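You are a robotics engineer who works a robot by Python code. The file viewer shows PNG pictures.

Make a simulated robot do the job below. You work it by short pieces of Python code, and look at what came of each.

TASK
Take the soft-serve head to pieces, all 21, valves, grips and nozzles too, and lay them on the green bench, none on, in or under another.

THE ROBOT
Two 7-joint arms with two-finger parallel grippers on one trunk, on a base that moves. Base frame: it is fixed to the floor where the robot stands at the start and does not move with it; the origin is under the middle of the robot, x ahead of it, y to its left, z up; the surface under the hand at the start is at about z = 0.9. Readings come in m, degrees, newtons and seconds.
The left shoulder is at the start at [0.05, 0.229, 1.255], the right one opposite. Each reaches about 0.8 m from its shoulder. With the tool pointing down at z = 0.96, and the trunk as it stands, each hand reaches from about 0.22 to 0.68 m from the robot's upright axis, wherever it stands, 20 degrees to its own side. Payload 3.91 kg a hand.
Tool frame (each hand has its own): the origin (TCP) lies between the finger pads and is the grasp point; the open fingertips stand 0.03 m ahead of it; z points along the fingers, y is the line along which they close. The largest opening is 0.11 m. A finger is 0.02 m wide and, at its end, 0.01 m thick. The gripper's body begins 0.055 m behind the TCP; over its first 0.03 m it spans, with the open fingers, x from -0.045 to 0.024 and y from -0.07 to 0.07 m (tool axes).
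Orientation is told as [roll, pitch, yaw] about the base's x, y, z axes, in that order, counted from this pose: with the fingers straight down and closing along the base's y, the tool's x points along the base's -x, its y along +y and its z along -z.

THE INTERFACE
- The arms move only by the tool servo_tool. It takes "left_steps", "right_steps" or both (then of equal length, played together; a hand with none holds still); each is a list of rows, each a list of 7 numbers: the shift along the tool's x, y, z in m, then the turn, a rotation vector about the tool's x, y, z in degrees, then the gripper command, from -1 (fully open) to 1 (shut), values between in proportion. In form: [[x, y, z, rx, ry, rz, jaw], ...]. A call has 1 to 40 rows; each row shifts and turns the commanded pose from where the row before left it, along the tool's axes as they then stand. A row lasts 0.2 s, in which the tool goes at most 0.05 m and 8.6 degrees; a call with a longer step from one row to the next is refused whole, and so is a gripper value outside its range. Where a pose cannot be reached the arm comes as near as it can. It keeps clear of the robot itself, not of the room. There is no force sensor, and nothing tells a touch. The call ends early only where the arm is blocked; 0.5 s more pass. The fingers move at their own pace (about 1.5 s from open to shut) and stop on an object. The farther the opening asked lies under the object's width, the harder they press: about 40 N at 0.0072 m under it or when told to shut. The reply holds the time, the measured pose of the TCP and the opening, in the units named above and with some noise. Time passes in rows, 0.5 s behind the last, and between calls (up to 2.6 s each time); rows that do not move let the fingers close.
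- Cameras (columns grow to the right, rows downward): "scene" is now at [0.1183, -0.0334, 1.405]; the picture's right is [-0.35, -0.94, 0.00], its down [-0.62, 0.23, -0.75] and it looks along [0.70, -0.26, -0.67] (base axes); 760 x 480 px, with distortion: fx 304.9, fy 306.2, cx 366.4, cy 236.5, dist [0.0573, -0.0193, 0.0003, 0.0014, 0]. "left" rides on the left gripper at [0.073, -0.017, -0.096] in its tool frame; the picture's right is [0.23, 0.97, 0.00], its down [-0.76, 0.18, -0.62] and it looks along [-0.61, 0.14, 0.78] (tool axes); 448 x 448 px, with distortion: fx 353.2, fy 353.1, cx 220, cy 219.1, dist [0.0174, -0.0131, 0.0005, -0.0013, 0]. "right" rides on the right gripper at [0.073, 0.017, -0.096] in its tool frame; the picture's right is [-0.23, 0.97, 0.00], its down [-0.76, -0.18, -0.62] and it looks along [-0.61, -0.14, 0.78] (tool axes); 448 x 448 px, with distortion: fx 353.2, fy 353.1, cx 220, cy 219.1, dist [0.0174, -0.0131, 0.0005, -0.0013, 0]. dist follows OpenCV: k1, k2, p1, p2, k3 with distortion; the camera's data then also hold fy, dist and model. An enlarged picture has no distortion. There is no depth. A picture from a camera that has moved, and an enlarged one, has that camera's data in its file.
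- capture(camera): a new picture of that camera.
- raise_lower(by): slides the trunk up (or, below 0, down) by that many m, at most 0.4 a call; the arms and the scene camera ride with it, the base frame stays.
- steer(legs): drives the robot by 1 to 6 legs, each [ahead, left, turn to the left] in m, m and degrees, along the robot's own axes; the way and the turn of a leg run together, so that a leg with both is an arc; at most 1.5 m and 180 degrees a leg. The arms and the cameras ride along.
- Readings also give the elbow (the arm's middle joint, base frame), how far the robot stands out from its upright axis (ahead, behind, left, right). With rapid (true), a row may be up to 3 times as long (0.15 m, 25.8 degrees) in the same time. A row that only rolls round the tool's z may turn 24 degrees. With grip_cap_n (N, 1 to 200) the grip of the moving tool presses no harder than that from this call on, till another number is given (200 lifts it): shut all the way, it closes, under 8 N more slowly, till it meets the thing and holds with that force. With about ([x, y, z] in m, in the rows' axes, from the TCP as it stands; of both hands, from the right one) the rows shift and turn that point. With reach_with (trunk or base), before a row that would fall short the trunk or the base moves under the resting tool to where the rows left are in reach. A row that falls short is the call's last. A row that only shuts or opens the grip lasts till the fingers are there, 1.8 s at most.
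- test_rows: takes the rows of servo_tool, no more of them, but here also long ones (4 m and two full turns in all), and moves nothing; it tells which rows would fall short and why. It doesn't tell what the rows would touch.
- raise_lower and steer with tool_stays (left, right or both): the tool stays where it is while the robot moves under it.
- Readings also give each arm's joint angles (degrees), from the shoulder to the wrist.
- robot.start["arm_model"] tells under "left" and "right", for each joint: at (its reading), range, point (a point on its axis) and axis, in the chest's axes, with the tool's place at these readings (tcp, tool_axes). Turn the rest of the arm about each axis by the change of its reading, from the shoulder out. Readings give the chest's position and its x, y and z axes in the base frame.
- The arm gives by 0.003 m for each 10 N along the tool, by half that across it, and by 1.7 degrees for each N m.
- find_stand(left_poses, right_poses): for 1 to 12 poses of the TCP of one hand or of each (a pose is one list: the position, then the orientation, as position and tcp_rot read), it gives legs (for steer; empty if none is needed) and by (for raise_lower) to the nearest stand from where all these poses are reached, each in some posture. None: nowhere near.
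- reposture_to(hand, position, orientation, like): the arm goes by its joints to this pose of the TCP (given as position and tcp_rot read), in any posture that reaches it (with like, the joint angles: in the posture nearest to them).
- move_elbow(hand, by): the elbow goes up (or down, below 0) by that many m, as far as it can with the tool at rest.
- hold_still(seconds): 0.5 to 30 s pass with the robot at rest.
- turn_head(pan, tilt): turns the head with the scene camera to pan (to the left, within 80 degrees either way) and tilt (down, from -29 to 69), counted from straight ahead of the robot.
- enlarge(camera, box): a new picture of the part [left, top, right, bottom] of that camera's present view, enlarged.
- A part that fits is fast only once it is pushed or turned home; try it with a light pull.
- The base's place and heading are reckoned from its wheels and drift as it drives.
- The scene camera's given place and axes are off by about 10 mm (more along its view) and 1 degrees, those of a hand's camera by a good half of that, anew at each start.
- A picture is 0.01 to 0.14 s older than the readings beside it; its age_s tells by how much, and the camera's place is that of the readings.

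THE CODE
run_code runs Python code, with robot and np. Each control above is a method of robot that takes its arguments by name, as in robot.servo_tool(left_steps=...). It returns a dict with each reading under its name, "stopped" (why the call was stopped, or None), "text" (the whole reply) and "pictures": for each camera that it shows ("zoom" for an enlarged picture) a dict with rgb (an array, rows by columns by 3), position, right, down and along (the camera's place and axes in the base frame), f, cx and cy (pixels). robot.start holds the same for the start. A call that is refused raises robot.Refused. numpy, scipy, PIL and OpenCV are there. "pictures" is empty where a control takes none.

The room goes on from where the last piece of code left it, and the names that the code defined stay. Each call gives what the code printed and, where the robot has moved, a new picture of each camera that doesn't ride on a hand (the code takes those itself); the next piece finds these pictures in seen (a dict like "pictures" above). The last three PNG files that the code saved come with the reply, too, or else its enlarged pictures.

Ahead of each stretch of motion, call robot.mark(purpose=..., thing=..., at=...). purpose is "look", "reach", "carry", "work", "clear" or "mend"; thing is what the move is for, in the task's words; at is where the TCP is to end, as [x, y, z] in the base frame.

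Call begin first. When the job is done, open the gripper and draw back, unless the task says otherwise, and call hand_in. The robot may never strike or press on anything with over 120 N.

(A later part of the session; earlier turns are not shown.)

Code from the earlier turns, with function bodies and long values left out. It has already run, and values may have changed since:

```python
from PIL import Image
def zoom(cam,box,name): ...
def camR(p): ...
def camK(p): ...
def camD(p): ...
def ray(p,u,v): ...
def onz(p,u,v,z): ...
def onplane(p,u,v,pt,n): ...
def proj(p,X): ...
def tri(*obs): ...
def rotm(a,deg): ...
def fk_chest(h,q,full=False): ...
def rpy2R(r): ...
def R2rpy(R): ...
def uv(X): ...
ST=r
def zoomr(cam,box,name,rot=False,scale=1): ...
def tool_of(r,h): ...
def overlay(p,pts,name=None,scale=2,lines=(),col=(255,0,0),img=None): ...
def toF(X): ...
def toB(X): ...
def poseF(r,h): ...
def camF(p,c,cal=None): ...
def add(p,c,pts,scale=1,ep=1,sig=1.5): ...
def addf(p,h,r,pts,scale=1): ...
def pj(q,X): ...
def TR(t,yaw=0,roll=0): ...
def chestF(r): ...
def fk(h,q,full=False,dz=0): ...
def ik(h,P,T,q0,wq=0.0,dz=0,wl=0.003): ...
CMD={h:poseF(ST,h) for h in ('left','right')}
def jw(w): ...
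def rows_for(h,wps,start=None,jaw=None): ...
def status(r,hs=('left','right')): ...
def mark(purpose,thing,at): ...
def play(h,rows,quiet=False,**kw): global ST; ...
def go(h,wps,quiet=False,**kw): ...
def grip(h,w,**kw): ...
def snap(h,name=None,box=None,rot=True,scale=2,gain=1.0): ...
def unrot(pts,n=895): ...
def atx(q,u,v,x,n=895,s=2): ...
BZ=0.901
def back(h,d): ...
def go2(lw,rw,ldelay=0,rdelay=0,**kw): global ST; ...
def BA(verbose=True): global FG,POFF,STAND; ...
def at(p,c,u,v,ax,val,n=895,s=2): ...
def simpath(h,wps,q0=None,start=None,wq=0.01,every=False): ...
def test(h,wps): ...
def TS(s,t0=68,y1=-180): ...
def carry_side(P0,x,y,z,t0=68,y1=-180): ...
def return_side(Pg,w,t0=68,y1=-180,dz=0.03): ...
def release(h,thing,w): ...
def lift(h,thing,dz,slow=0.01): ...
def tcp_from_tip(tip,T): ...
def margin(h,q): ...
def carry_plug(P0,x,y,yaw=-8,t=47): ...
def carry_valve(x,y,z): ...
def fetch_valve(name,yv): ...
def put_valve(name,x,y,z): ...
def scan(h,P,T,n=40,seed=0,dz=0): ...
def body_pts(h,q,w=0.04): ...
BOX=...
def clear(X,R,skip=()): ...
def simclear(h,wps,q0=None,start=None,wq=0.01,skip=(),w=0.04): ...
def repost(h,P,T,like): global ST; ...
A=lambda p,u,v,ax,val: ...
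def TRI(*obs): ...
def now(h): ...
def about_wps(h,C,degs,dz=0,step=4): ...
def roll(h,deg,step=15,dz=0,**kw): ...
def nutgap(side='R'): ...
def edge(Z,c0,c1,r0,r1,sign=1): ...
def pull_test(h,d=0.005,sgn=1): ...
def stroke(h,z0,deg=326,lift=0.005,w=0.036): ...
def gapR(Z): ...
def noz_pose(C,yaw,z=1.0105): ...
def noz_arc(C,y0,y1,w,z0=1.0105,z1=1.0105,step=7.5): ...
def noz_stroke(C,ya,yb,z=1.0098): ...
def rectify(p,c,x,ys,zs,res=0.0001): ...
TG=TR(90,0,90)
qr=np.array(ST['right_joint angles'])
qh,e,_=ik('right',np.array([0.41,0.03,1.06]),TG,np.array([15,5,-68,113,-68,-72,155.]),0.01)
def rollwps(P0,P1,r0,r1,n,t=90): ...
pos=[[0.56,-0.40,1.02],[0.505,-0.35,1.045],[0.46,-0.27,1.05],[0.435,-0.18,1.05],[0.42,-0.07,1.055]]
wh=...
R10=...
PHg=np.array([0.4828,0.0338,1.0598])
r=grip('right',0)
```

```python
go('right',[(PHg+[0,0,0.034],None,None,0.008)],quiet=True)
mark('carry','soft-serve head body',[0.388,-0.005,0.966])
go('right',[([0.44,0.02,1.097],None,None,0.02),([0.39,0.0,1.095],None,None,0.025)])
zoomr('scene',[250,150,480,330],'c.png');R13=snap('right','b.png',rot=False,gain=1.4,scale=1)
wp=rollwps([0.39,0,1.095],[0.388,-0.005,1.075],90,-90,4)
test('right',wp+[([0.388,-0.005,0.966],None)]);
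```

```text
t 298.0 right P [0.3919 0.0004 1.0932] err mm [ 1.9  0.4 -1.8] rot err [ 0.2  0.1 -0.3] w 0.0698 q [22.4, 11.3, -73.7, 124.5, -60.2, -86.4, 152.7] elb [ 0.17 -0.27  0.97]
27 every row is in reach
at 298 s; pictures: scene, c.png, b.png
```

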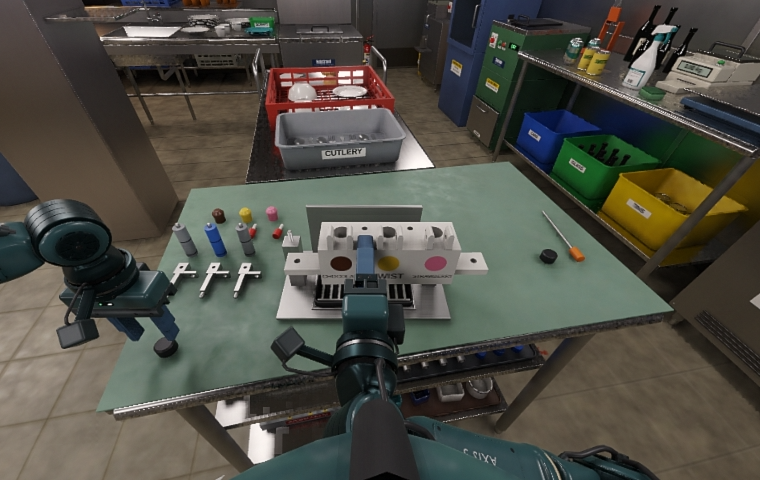

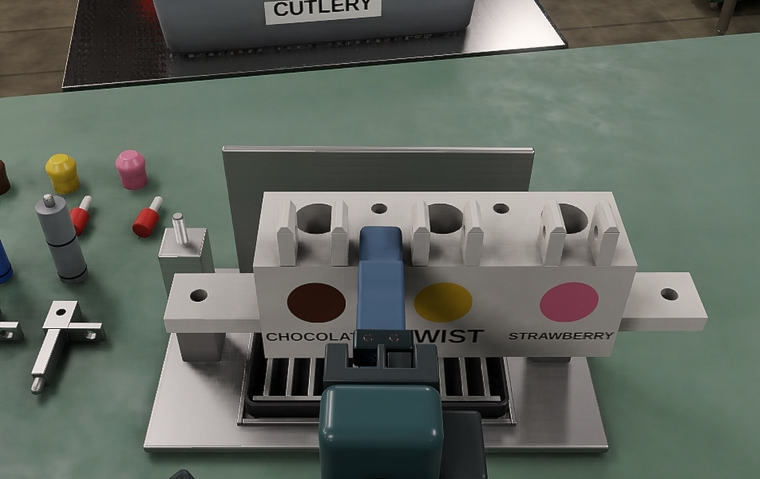

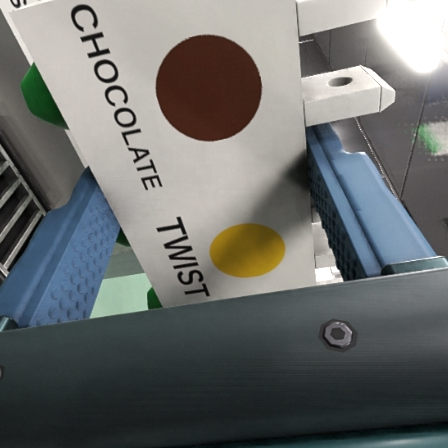

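```python
wp=rollwps([0.39,0,1.095],[0.387,-0.005,1.07],90,-90,4)
go('right',[(*w,None,0.04,8.4) for w in wp]+[([0.387,-0.005,0.995],None,None,0.025),([0.387,-0.005,0.974],None,None,0.008)])
ZH=zoomr('scene',[240,200,470,370],'c.png');R14=snap('right','b.png',rot=False,gain=1.4,scale=2)
```

```text
t 304.7 right P [ 0.3878 -0.0041  0.9724] err mm [ 0.8  0.9 -1.6] rot err [ 0.2 -0.1 -0.3] w 0.0698 q [30.7, 17.5, -93.2, 108.0, -60.5, -92.6, 1.3] elb [ 0.2  -0.3   0.99]
at 305 s; pictures: scene, c.png, b.png
```

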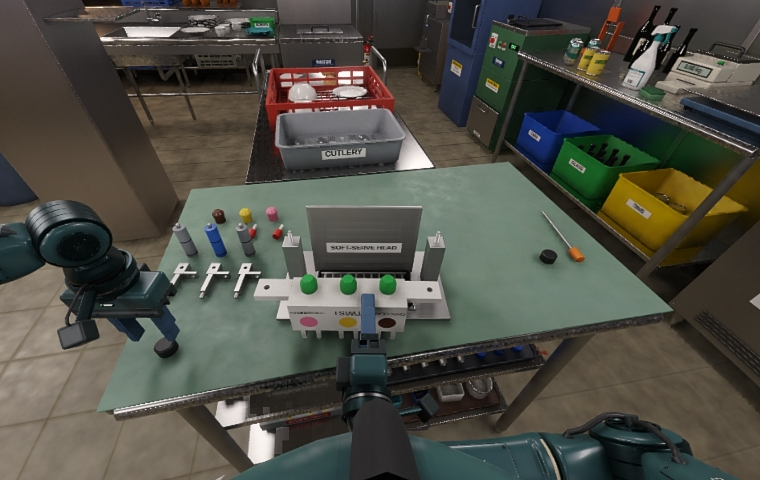

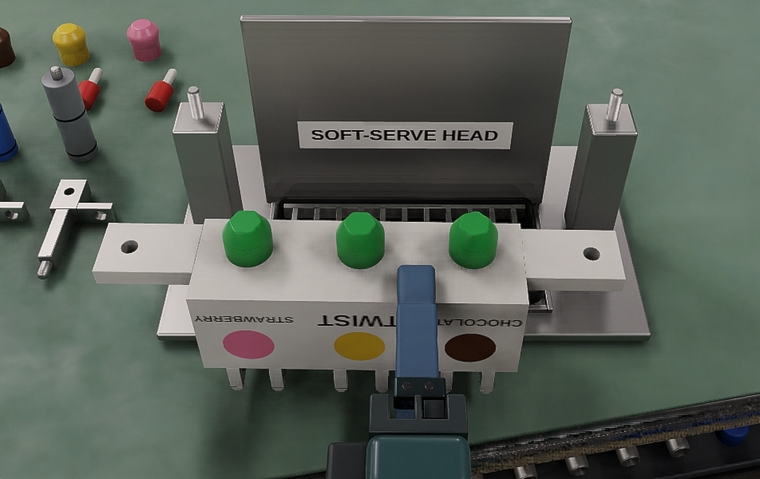

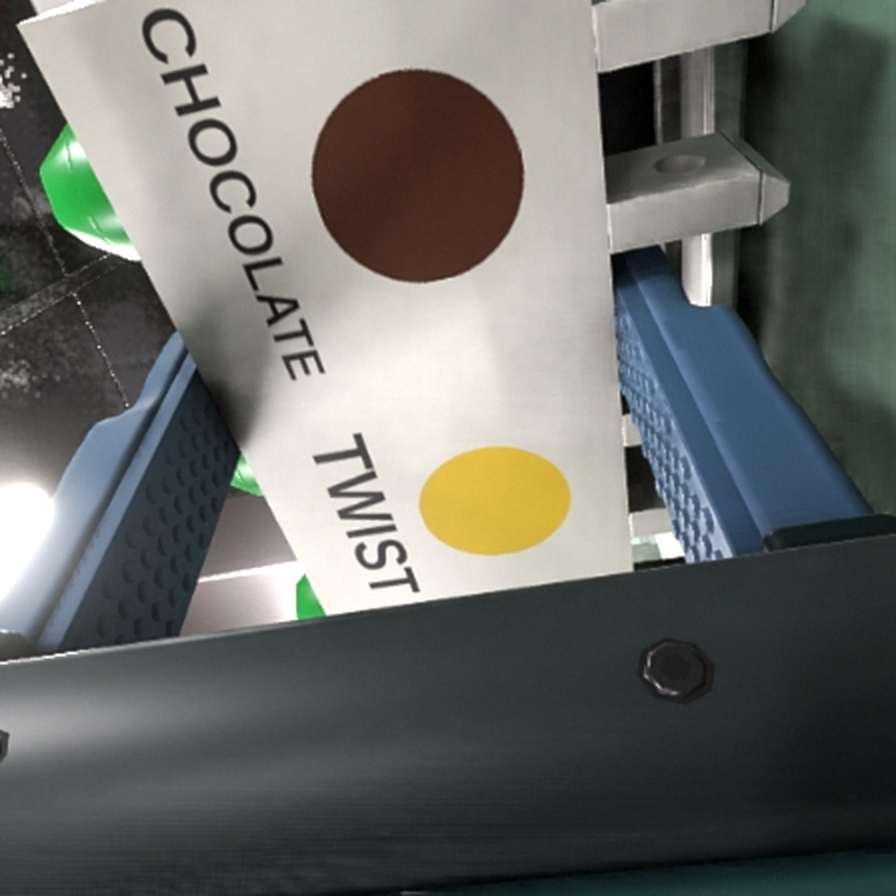

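```python
Pn=poseF(ST,'right')[0]
lug=at(R14,'right',790,190,0,Pn[0]+0.012,n=None);print(lug,Pn[2]-lug[2])
zt=BZ+(Pn[2]-lug[2])-0.0005
go('right',[([0.387,-0.005,zt],None,None,0.003)]);now('right')
ZH=zoomr('scene',[245,255,455,355],'c.png');R15=snap('right','b.png',rot=False,gain=1.4,scale=2)
```

```text
[ 0.3998 -0.0249  0.9093] 0.06313358766124255
t 305.9 right P [ 0.3894 -0.003   0.9624] err mm [ 2.4  2.  -1.2] rot err [-0.3  0.1 -0.4] w 0.0698 q [30.1, 17.3, -93.4, 106.2, -60.8, -92.1, 2.3] elb [ 0.2 -0.3  1. ]
right now [ 0.3891 -0.003   0.9629] err [ 2.1  2.  -0.7] [-0.1 -0.  -0.2]
at 306 s; pictures: scene, c.png, b.png
```

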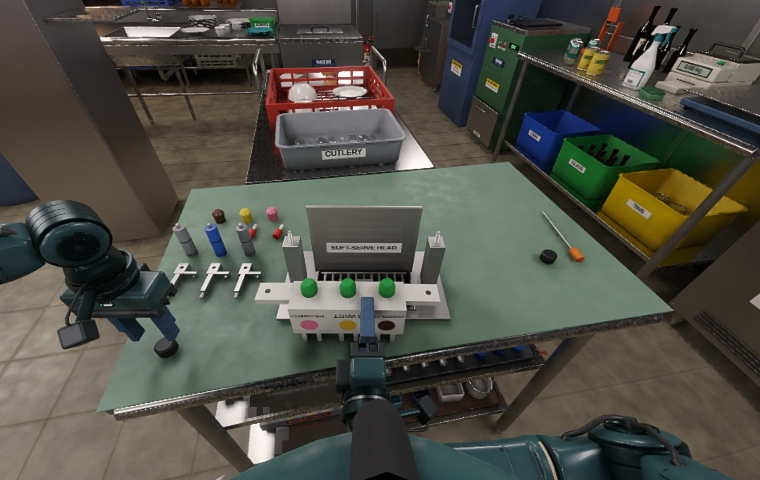

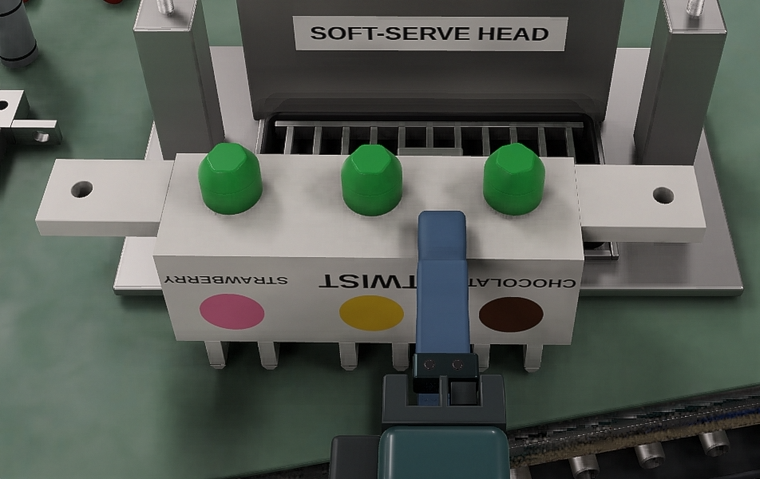

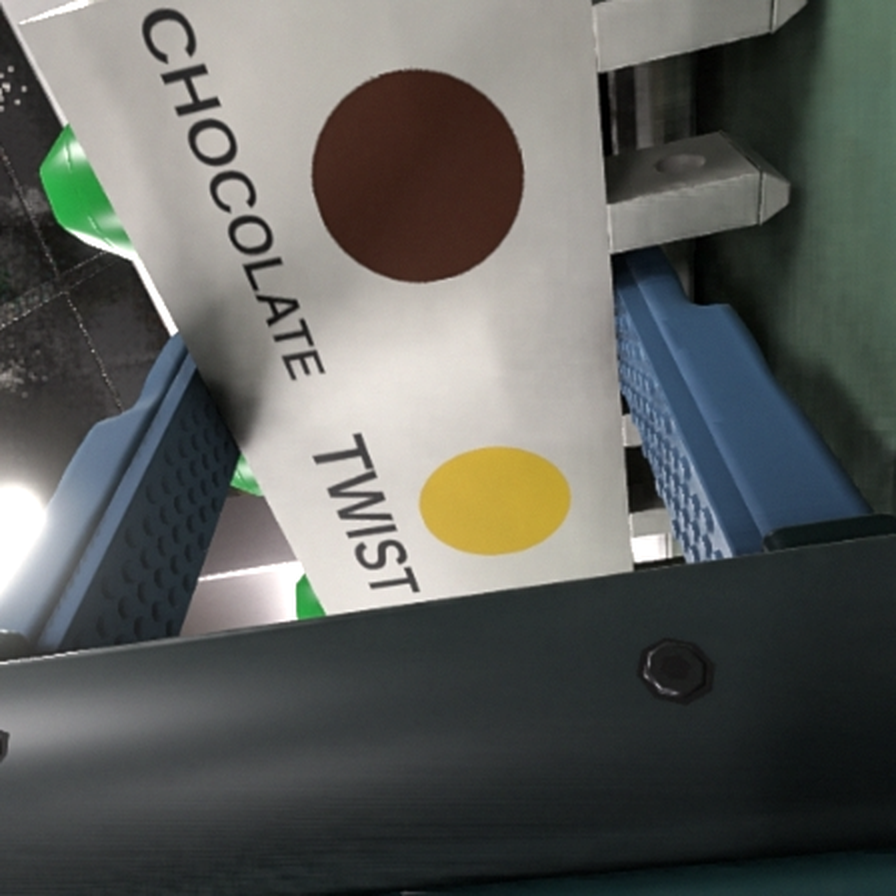

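```python
go('right',[([0.387,-0.005,zt-0.0022],None,None,0.003)])
ZH=zoomr('scene',[245,255,455,355],'c.png')
zf=poseF(ST,'right')[0][2]+0.0357
q=camF(ZH,'scene');print(zf,[onz(q,*p,zf+0.025) for p in [(229,156),(372,157),(515,156)]],[onz(q,*p,zf) for p in [(81,189),(663,195),(155,256),(584,259)]])
BOX['head']=([0.398,-0.125,0.9],[0.462,0.185,1.0]);BOX.pop('lugs');BOX['noz']=([0.42,-0.05,1.0],[0.452,0.11,1.025]);BOX['back']=([0.555,-0.106,0.9],[0.562,0.106,1.092])
for yaw in (-20,-40):
    simclear('left',[([0.40,0.28,1.05],TR(0,120,180),0.036),([0.42,0.19,1.085],TR(0,50,180)),([0.436,0.095,1.085],TR(0,yaw,180)),([0.436,0.095,1.035],None)],skip=('noz',))
for y in (0.03,-0.035): print(ik('left',np.array([0.436,y,1.035]),TR(0,-40,180),np.array([80,30,-75,100,80,-100,-150.]),0.01))
```

```text
t 307.0 right P [ 0.3889 -0.0049  0.9611] err mm [ 1.9  0.1 -0.3] rot err [-0.  -0.1 -0.2] w 0.0698 q [30.0, 17.2, -93.4, 105.8, -61.1, -91.9, 3.0] elb [ 0.2  -0.3   0.99]
0.9967999999999999 [array([0.4383, 0.0917, 1.0218]), array([0.4378, 0.0276, 1.0218]), array([ 0.4385, -0.0368,  1.0218])] [array([0.4392, 0.1631, 0.9968]), array([ 0.4359, -0.1069,  0.9968]), array([0.4025, 0.1223, 0.9968]), array([ 0.4009, -0.0665,  0.9968])]
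[0.4  0.28 1.05] [ 83.  66. -85. 118.  87. -90.  -8.] err 0.0 margin 25 clear 0.058 bench elb [0.2  0.5  1.24]
[0.42  0.19  1.085] [ 97.  50. -95. 113.  94. -88. -66.] err 0.0 margin 25 clear 0.046 head elb [0.27 0.45 1.28]
[0.436 0.095 1.085] [  99.   32.  -98.  104.   97.  -85. -128.] err 0.0 margin 27 clear 0.055 head elb [0.33 0.37 1.3 ]
[0.436 0.095 1.035] [  94.   31. -100.  104.   91.  -81. -127.] err 0.0 margin 32 clear 0.005 head elb [0.33 0.37 1.27]
[0.4  0.28 1.05] [ 83.  66. -85. 118.  87. -90.  -8.] err 0.0 margin 25 clear 0.058 bench elb [0.2  0.5  1.24]
[0.42  0.19  1.085] [ 97.  50. -95. 113.  94. -88. -66.] err 0.0 margin 25 clear 0.046 head elb [0.27 0.45 1.28]
[0.436 0.095 1.085] [  99.   32.  -97.  104.   97.  -86. -148.] err 0.0 margin 24 clear 0.051 ears elb [0.33 0.37 1.3 ]
[0.436 0.095 1.035] [  94.   32. -100.  104.   91.  -81. -147.] err 0.0 margin 25 clear 0.005 head elb [0.33 0.37 1.27]
(array([  80.9057,   20.5548,  -84.6289,   97.4468,   81.8015,  -93.2032, -143.2424]), np.float64(1.0921875921556882e-06), np.float64(0.0007561513470538093))
(array([  81.4254,    8.9764,  -85.2281,   88.1565,   81.3862,  -93.1043, -140.9122]), np.float64(2.7418117295289626e-06), np.float64(0.0011836829641266805))
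at 307 s; pictures: scene, c.png
```

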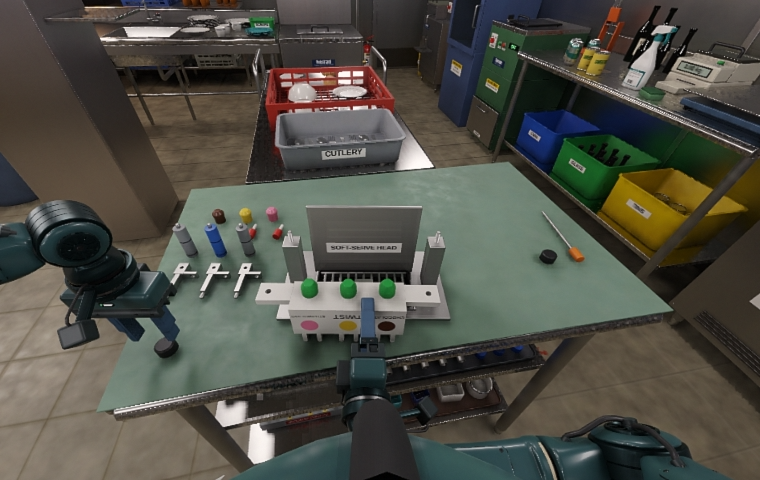

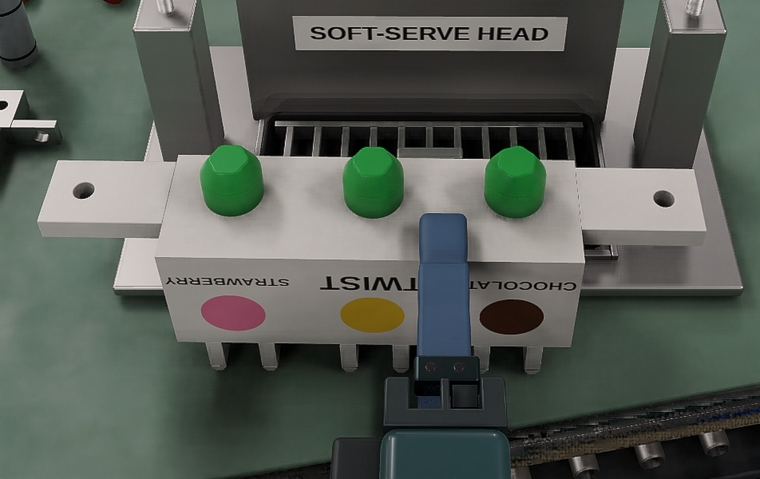

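```python
N1=np.array([0.4375,0.0912])
wp=[([0.40,0.28,1.05],TR(0,115,180),0.036,0.045,8.5),([0.42,0.19,1.085],TR(0,40,180),None,0.045,8.5),([N1[0],N1[1]+0.01,1.085],TR(0,-38,180),None,0.045,8.5),([*N1,1.065],TR(0,-55,180),None,0.02,8.5)]
r=test('left',wp)
mark('reach','strawberry nozzle',[*N1,1.034])
if 'every row' in r['text']:
    go('left',wp);L22=snap('left','a.png',gain=1.2)
```

```text
29 every row is in reach
t 313.2 left P [0.4375 0.092  1.0657] err mm [-0.   0.8  0.7] rot err [-0.2  0.1 -0.7] w 0.0366 q [81.9, 30.7, -79.5, 103.3, 84.8, -97.7, -163.6] elb [0.33 0.37 1.21]
at 313 s; pictures: scene, a.png
```

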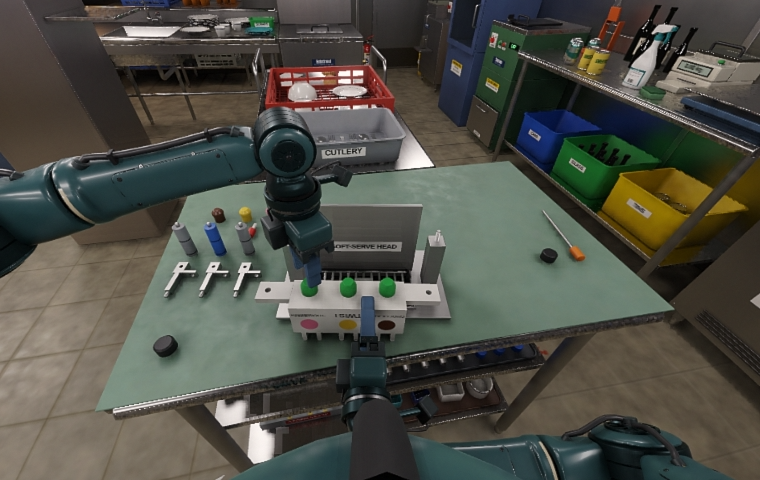

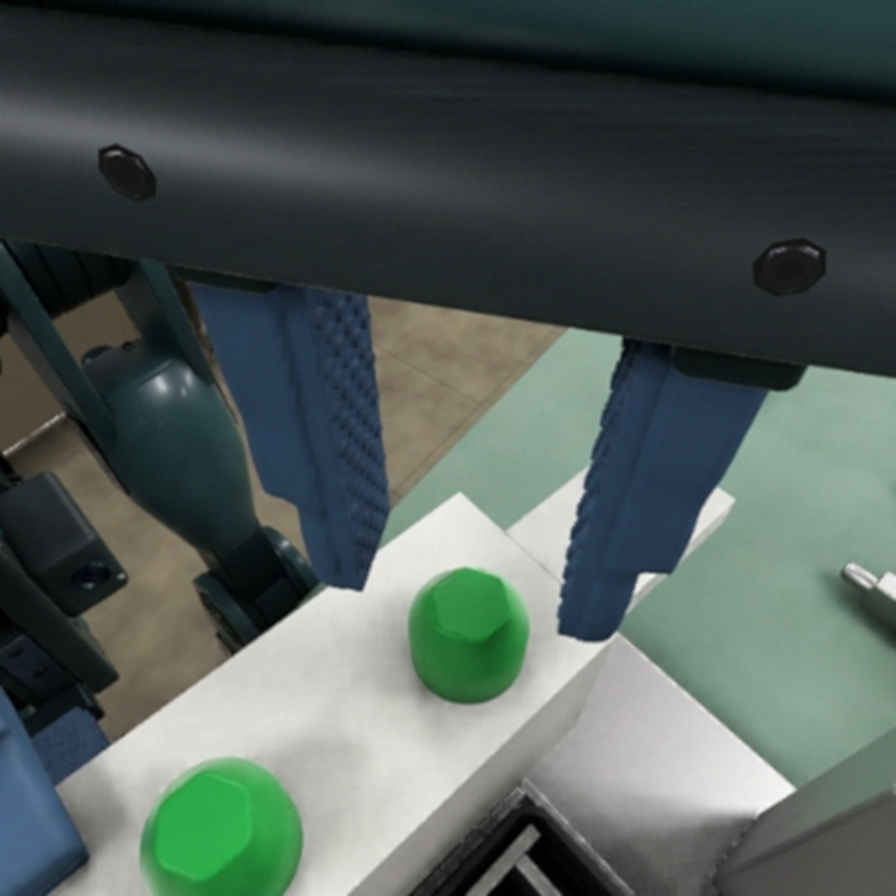

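```python
for z in (1.0218,1.0235): print(z,at(L22,'left',471,604,2,z),at(L22,'left',203,825,2,z),at(L22,'left',461,492,2,z-0.025),at(L22,'left',617,634,2,z-0.025))
print(TRI((ZH,'scene',230,158,0,1),(L22,'left',471,604,895,2)),TRI((ZH,'scene',373,159,0,1),(L22,'left',203,825,895,2)),TRI((ZH,'scene',156,258,0,1),(L22,'left',461,492,895,2)))
print('finger corner',at(L22,'left',88,856,2,1.0))
```

```text
1.0218 [0.4392 0.0916 1.0218] [0.4377 0.0279 1.0218] [0.4042 0.1225 0.9968] [0.4609 0.1214 0.9968]
1.0235 [0.4398 0.091  1.0235] [0.4383 0.0281 1.0235] [0.405  0.1217 0.9985] [0.4611 0.1205 0.9985]
(array([0.4387, 0.0918, 1.0201]), [0.0003, 0.0003]) (array([0.4374, 0.0275, 1.0208]), [0.0003, 0.0003]) (array([0.4031, 0.1229, 0.9947]), [0.0006, 0.0006])
finger corner [0.4195 0.0063 1.    ]
at 313 s; pictures: none, as the robot has not moved
```

```python
N1=np.array([0.4386,0.0913])
go('left',[([*N1,1.046],None,0.036,0.012),([*N1,1.033],None,None,0.007)])
r=grip('left',0);status(r,('right',))
assert 0.024<r['left_width']<0.029
La=snap('left','a.png',gain=1.2,scale=1)
mark('work','strawberry nozzle',[*N1,1.045])
r=play('left',[[0,0,-0.004/16,0,0,-326/16,1.0]]*16);status(r,('right',))
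Lb=snap('left','b.png',gain=1.2,scale=1);Zb=robot.enlarge(camera='scene',box=[260,255,400,345])['pictures']['zoom']
r=go('left',[(CMD['left'][0]+[0,0,0.005],None,None,0.0025)]);status(r,('right',))
Lc=snap('left','c.png',gain=1.2,scale=1);Zc=robot.enlarge(camera='scene',box=[260,255,400,345])['pictures']['zoom']
def side(ps,name,rot=False,gain=1.0):
    im=Image.fromarray(np.clip(np.concatenate([p['rgb'][::-1,::-1] if rot else p['rgb'] for p in ps],1)*gain,0,255).astype(np.uint8));im.save(name)
side([La,Lb,Lc],'d.png',True);side([Zb,Zc],'e.png')
```

```text
t 314.4 left P [0.4399 0.0927 1.0324] err mm [ 1.3  1.4 -0.6] rot err [-0.1  0.2 -0.6] w 0.0366 q [78.7, 30.9, -81.4, 102.9, 81.3, -94.7, -164.1] elb [0.33 0.37 1.2 ]
t 315.0 left P [0.4396 0.0916 1.033 ] err mm [ 1.   0.3 -0. ] rot err [-0.2  0.2 -0.6] w 0.0262 q [78.7, 30.9, -81.4, 102.9, 81.4, -94.7, -164.2] elb [0.33 0.37 1.2 ]
right P [ 0.389  -0.0049  0.9611] err mm [ 2.   0.1 -0.3] rot err [ 0.1 -0.1 -0.2] w 0.0698 q [30.2, 17.3, -93.2, 106.3, -60.8, -92.0, 2.5] elb [ 0.2  -0.3   0.99]
t 318.8 left P [0.4391 0.0927 1.0361] err mm [ 0.5  1.4 -0.9] rot err [-0.   0.2 -0.3] w 0.0258 q [70.6, 29.2, -71.3, 102.9, 75.4, -102.0, 160.6] elb [0.32 0.36 1.17]
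right P [ 0.3891 -0.0045  0.9611] err mm [ 2.1  0.5 -0.3] rot err [ 0.2 -0.1 -0.4] w 0.0698 q [30.0, 17.1, -93.3, 105.6, -61.1, -92.0, 3.0] elb [ 0.2  -0.3   0.99]
t 319.5 left P [0.438  0.0922 1.0411] err mm [-0.6  0.9 -0.9] rot err [-0.2  0.2 -0.5] w 0.0258 q [71.0, 29.2, -70.9, 103.2, 75.9, -102.6, 160.7] elb [0.32 0.36 1.17]
right P [ 0.389  -0.0046  0.961 ] err mm [ 2.   0.4 -0.4] rot err [ 0.2 -0.3 -0.4] w 0.0698 q [30.0, 17.1, -93.4, 105.6, -61.2, -92.0, 3.1] elb [ 0.2  -0.3   0.99]
at 320 s; pictures: scene, c.png, d.png, e.png
```

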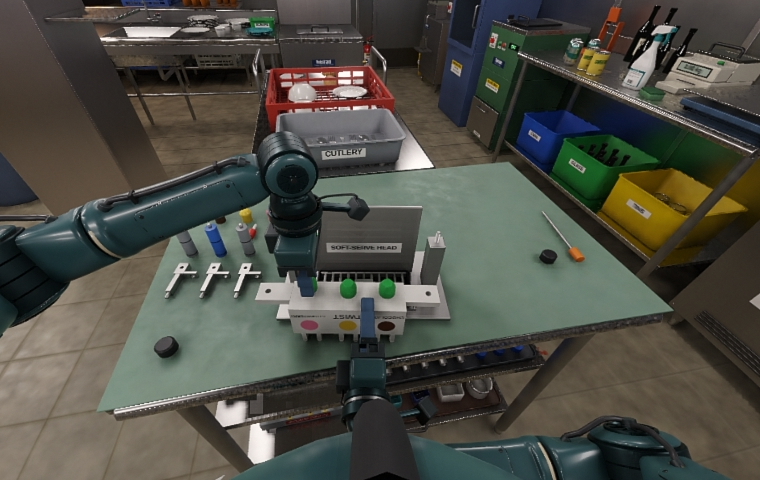

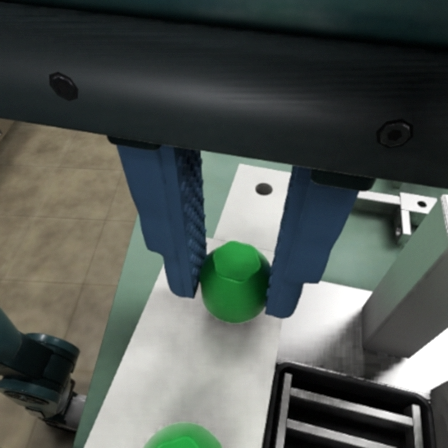

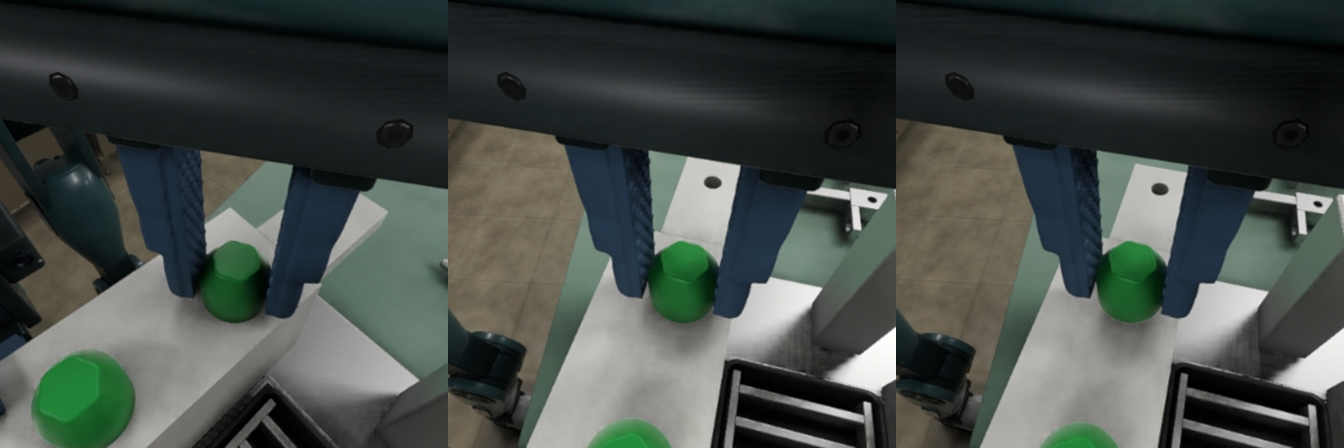

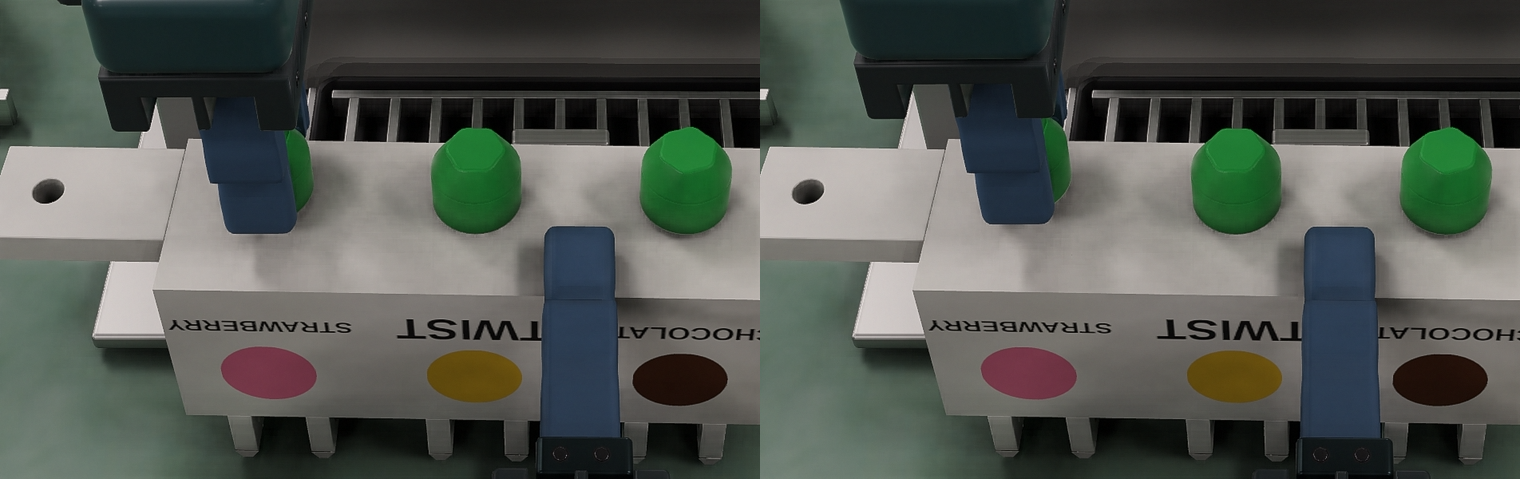

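```python
mark('carry','strawberry nozzle',[0.445,0.345,0.94])
go('left',[([*N1,1.075],None,None,0.012)])
Zd=zoomr('scene',[260,235,400,325],'a.png');snap('left','b.png',gain=1.2);
```

```text
t 320.5 left P [0.439  0.0918 1.075 ] err mm [0.4 0.5 0. ] rot err [-0.2  0.1 -0.6] w 0.0258 q [76.4, 29.3, -71.3, 103.2, 81.0, -104.1, 161.8] elb [0.33 0.36 1.19]
at 320 s; pictures: scene, a.png, b.png
```

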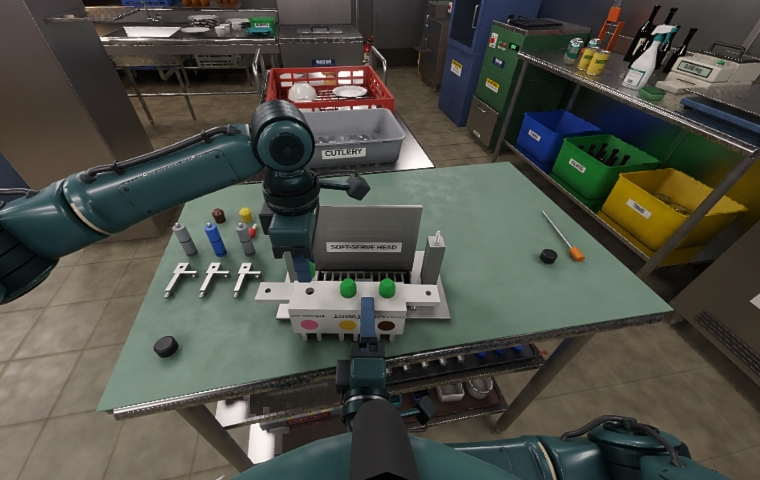

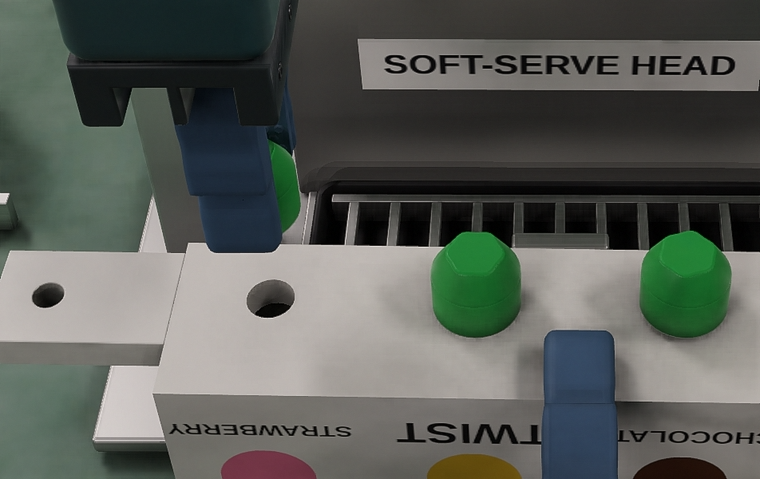

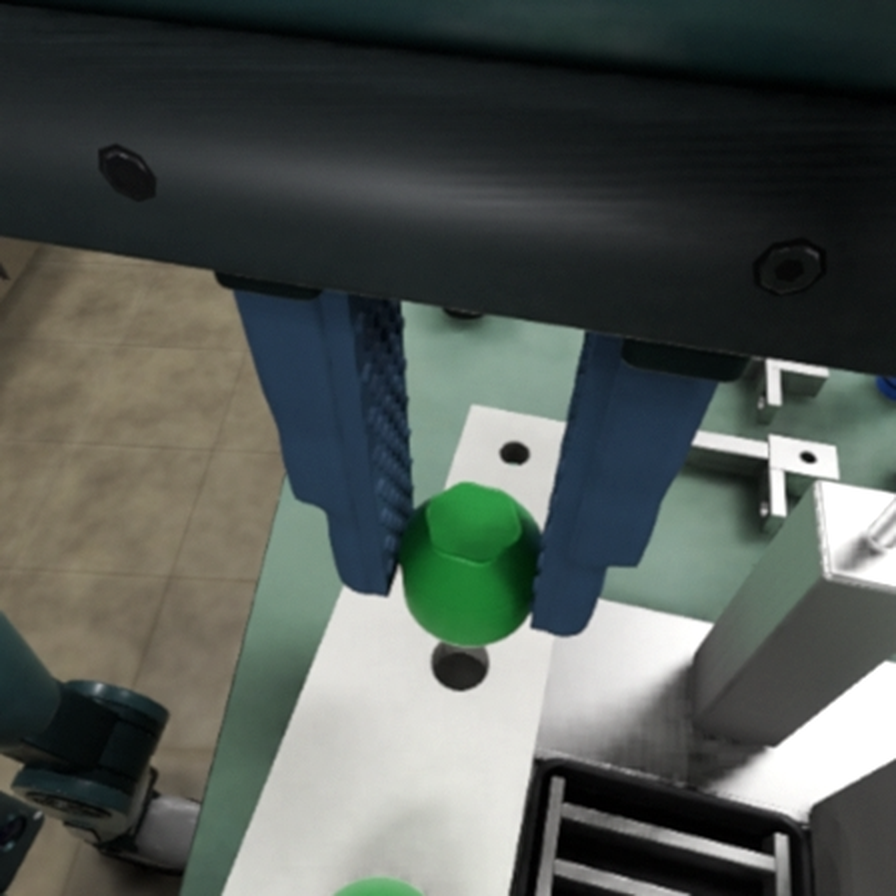

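```python
p=snap('right','a.png',rot=False,gain=1.3)
print(proj(camF(p,'right'),[[*N1,1.04],[0.44,0.2,1.05],[0.445,0.345,0.92]]))
```

```text
[[118.9084 302.4282]
 [159.5788 386.3767]
 [327.0288 437.8087]]
at 320 s; pictures: a.png
```

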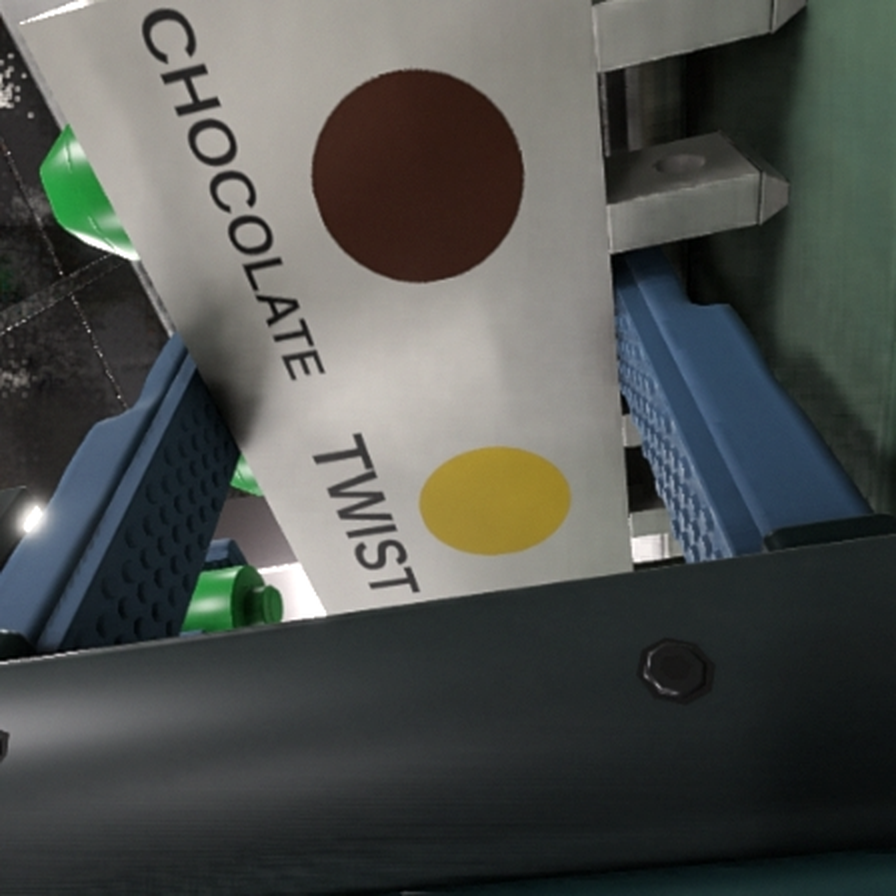

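```python
pz=snap('right','a.png',box=[85,260,165,340],rot=False,gain=1.3)
q=camF(pz,'right')
for z in (1.038,1.034,1.030,1.026): print(z,(proj(q,[[*N1,z]])+.5)*2-.5)
```

```text
1.038 [[413.4428 470.9888]]
1.034 [[480.9007 461.4081]]
1.03 [[548.7048 451.7782]]
1.026 [[616.8576 442.0987]]
at 320 s; pictures: a.png
```

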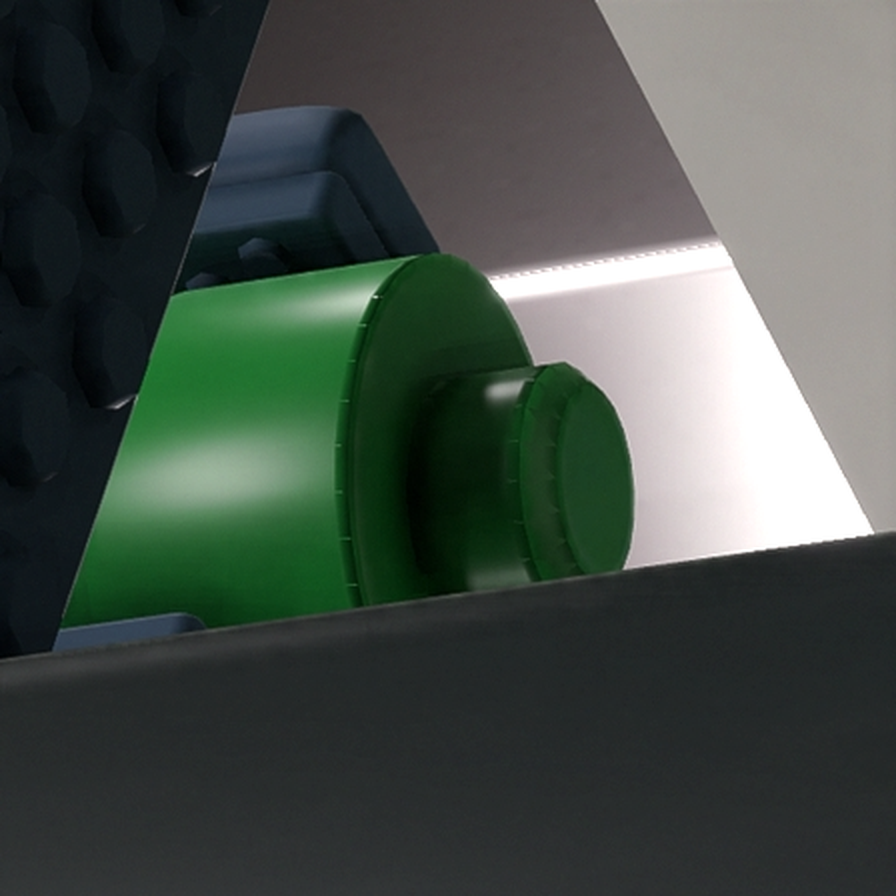

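```python
def yawnow(h,ref):
    T=CMD[h][1];a=np.degrees(np.arctan2(T[1,0],T[0,0]));return a+360*np.round((ref-a)/360)
def put_nozzle(name,x,y,z,yaw0,yaw1=110):
    P=CMD['left'][0];f=lambda s:TR(0,yaw0+(yaw1-yaw0)*s,180)
    wp=[([0.435,0.19,1.08],f(0.35),None,0.045,8.5),([x-0.003,y-0.015,1.03],f(0.75),None,0.045,8.5),([x,y,z+0.013],f(1),None,0.025,8.5),([x,y,z],None,None,0.0045)]
    mark('carry',name,[x,y,z]);go('left',wp)
    a=robot.enlarge(camera='left',box=[140,70,300,230])['pictures']['zoom']
    mark('clear',name,[x,y,z+0.04])
    play('left',[[0,0,0,0,0,0,jw(0.03)],[0,0,0,0,0,0,jw(0.036)]])
    b=robot.enlarge(camera='left',box=[140,70,300,230])['pictures']['zoom'];side([a,b],'a.png',True,1.3)
y0=yawnow('left',271);print(y0)
put_nozzle('strawberry nozzle',0.447,0.37,0.9452,y0)
```

```text
270.9999999999998
t 325.3 left P [0.4495 0.3713 0.9442] err mm [ 2.5  1.3 -1. ] rot err [ 0.3  0.1 -0.6] w 0.0258 q [62.9, 65.6, -77.1, 95.8, 77.7, -79.6, -39.8] elb [0.19 0.5  1.19]
t 326.2 left P [0.4486 0.3702 0.9434] err mm [ 1.6  0.2 -1.8] rot err [-0.1  0.3 -0.5] w 0.0361 q [62.7, 65.6, -77.0, 95.6, 78.1, -79.3, -40.2] elb [0.18 0.5  1.2 ]
at 326 s; pictures: scene, a.png
```

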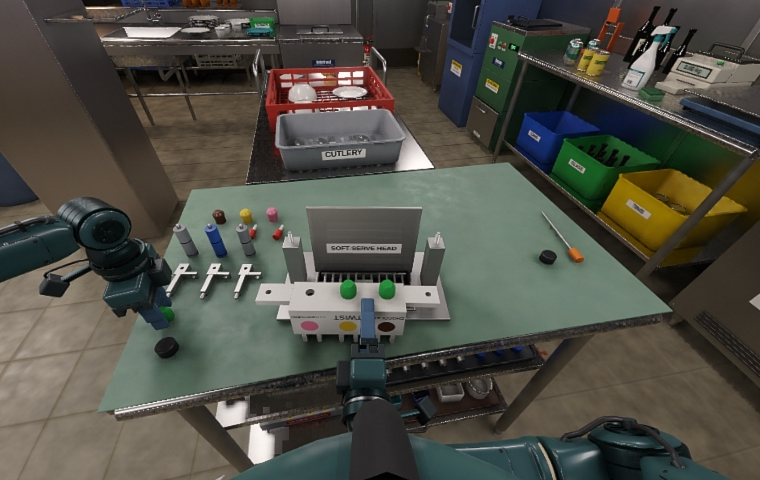

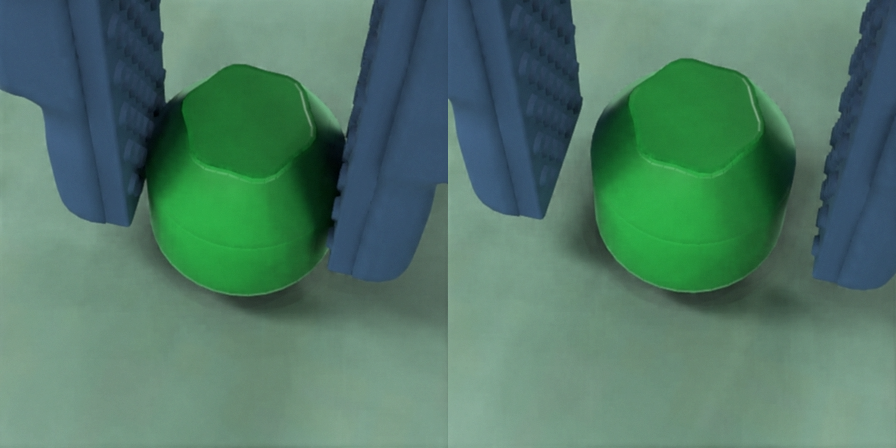

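```python
def to_nozzle(name,N,yaw1):
    P=CMD['left'][0];yaw0=yawnow('left',110);f=lambda s:TR(0,yaw0+(yaw1-yaw0)*s,180)
    go('left',[(P+[0,0,0.035],None,None,0.018)],quiet=True)
    mark('reach',name,[*N,1.036])
    go('left',[([0.44,0.24,1.06],f(0.35),0.033,0.045,8.5),([N[0],N[1]+0.05,1.085],f(0.78),None,0.045,8.5),([*N,1.066],f(1),None,0.02,8.5)])
    return snap('left','a.png',gain=1.2)
N2=np.array([0.4374,0.0274])
L23=to_nozzle('twist nozzle',N2,-58)
```

```text
t 331.7 left P [0.4351 0.0288 1.0649] err mm [-2.3  1.4 -1.1] rot err [ 0.2 -0.1 -0.8] w 0.0332 q [83.0, 19.7, -81.2, 97.2, 84.2, -97.4, -161.7] elb [0.35 0.32 1.22]
at 332 s; pictures: scene, a.png
```

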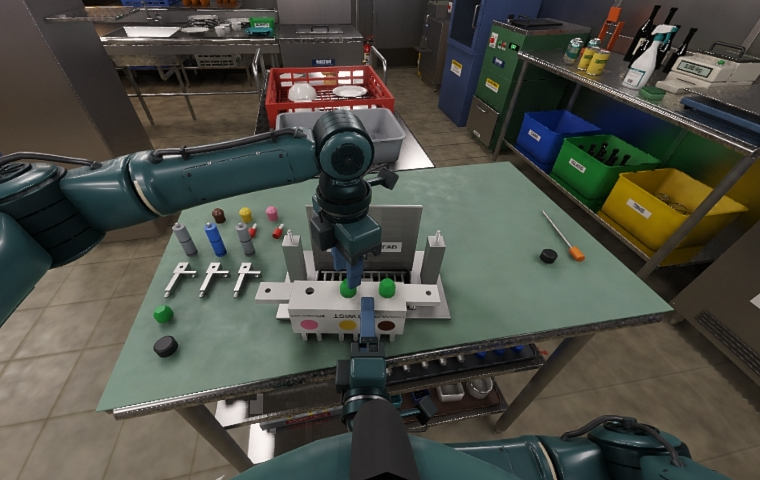

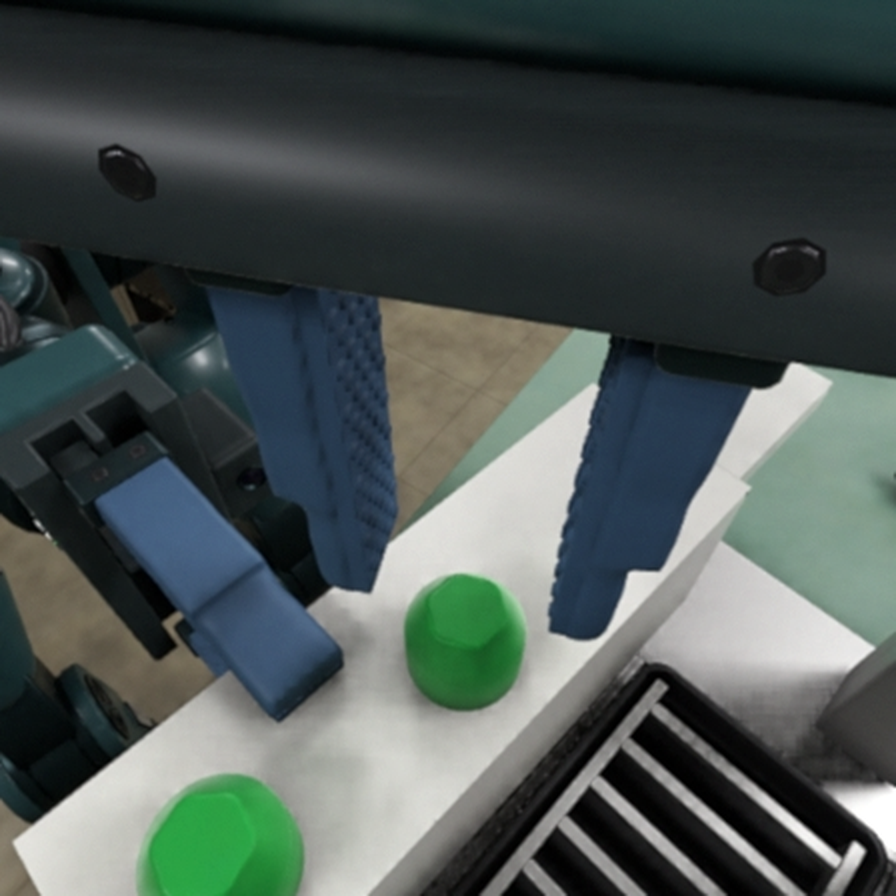

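```python
c=at(L23,'left',466,610,2,1.021);c3=at(L23,'left',197,848,2,1.0225);print(c,c3,at(L23,'left',343,660,2,0.998))
def unscrew(name,N,zg,deg):
    go('left',[([*N,zg+0.013],None,0.0325,0.012),([*N,zg],None,None,0.006)])
    r=grip('left',0);z_=poseF(r,'left')[0][2]
    assert 0.0235<r['left_width']<0.029
    mark('work',name,[*N,zg+0.01]);n=int(np.ceil(deg/21))
    r=play('left',[[0,0,-0.0042*deg/326/n,0,0,-deg/n,1.0]]*n)
    Zb=robot.enlarge(camera='scene',box=[280,255,420,345])['pictures']['zoom']
    r=go('left',[(CMD['left'][0]+[0,0,0.005],None,None,0.0025)]);status(r,('right',))
    Zc=robot.enlarge(camera='scene',box=[280,255,420,345])['pictures']['zoom'];side([Zb,Zc],'e.png')
    return z_
N2=(c[:2]+N2)/2
zg2=unscrew('twist nozzle',N2,1.0355,324)
```

```text
[0.4377 0.0265 1.021 ] [ 0.4354 -0.0383  1.0225] [0.4184 0.0054 0.998 ]
t 333.1 left P [0.4368 0.0277 1.0348] err mm [-0.8  0.7 -0.7] rot err [ 0.2 -0.3 -0.7] w 0.0332 q [80.1, 19.9, -83.2, 97.0, 81.0, -94.6, -161.9] elb [0.35 0.31 1.21]
t 333.6 left P [0.4372 0.0279 1.0347] err mm [-0.3  0.9 -0.8] rot err [ 0.2 -0.1 -0.6] w 0.0262 q [80.1, 19.9, -83.2, 97.0, 81.0, -94.6, -162.0] elb [0.35 0.31 1.21]
t 337.3 left P [0.4373 0.0282 1.0394] err mm [-0.2  1.2 -0.3] rot err [ 0.3 -0.  -0.4] w 0.0262 q [72.7, 18.3, -73.4, 96.8, 74.6, -102.7, 160.6] elb [0.34 0.31 1.17]
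t 337.9 left P [0.4358 0.0274 1.0446] err mm [-1.7  0.5 -0.1] rot err [-0.1  0.  -0.6] w 0.0262 q [73.0, 18.3, -73.0, 97.1, 75.0, -103.0, 160.6] elb [0.34 0.31 1.17]
right P [ 0.3889 -0.0046  0.961 ] err mm [ 1.9  0.4 -0.4] rot err [ 0.1 -0.3 -0.4] w 0.0698 q [30.1, 17.2, -93.4, 105.9, -61.1, -92.0, 2.9] elb [ 0.2  -0.3   0.99]
at 338 s; pictures: scene, e.png
```

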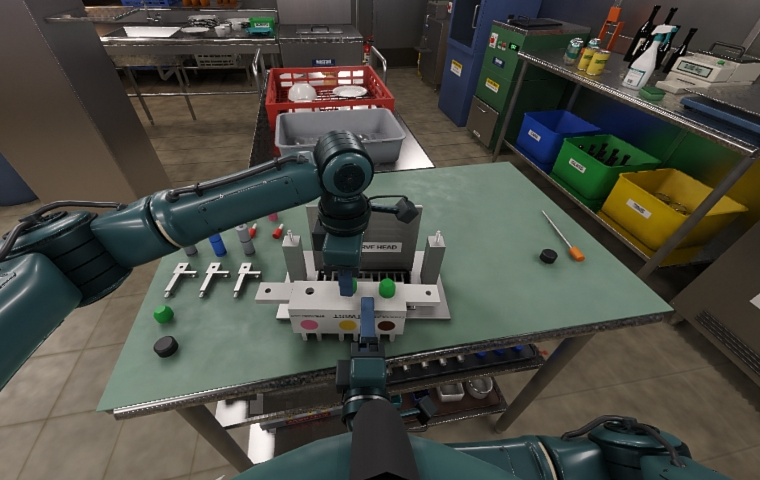

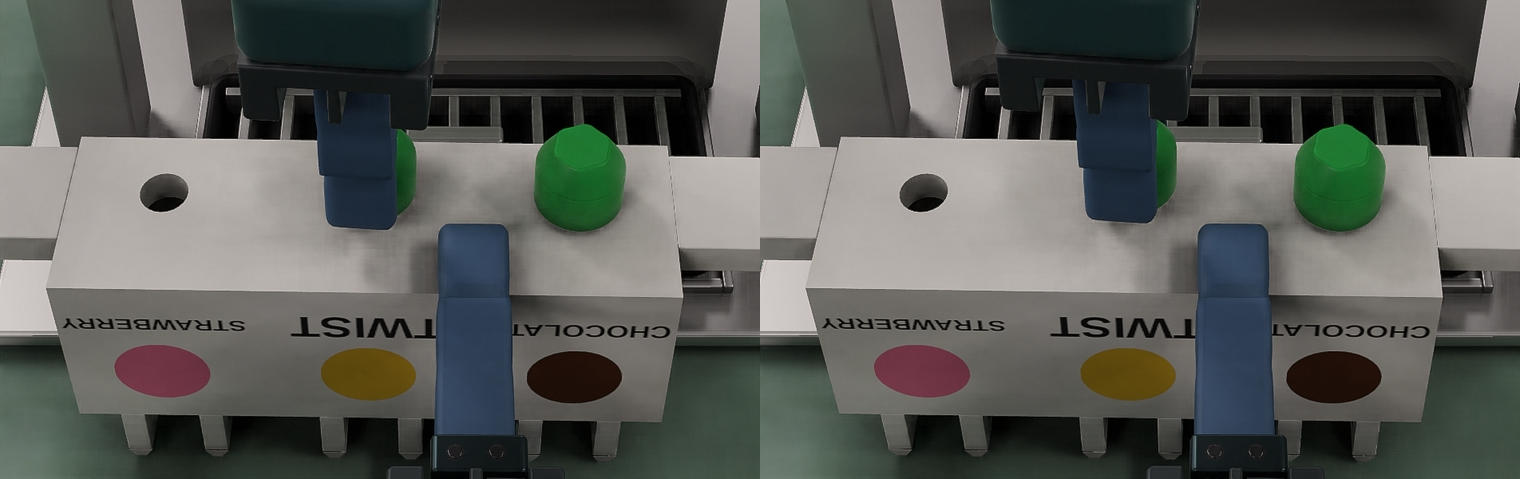

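```python
mark('carry','twist nozzle',[0.447,0.318,0.947])
go('left',[([*N2,1.072],None,None,0.014)],quiet=True)
put_nozzle('twist nozzle',0.447,0.318,0.9455+(zg2-1.033),yawnow('left',266),yaw1=125)
import shutil;shutil.copy('a.png','b.png')
N3=np.array([0.436,-0.0378])
L24=to_nozzle('chocolate nozzle',N3,-5)
```

```text
t 343.2 left P [0.4501 0.3181 0.9487] err mm [3.1 0.1 1.5] rot err [ 0.2  0.2 -0.5] w 0.0262 q [64.9, 60.8, -79.3, 99.6, 76.1, -81.2, -16.3] elb [0.21 0.49 1.19]
t 344.0 left P [0.4505 0.3178 0.9487] err mm [ 3.5 -0.2  1.5] rot err [ 0.1  0.3 -0.6] w 0.0366 q [64.9, 60.8, -79.2, 99.4, 76.3, -81.1, -16.6] elb [0.21 0.49 1.19]
t 348.8 left P [ 0.4345 -0.0355  1.0654] err mm [-1.5  2.3 -0.6] rot err [ 0.1  0.2 -0.9] w 0.0331 q [84.3, 8.4, -82.7, 88.1, 84.2, -96.5, -106.3] elb [0.36 0.25 1.22]
at 349 s; pictures: scene, b.png, a.png
```

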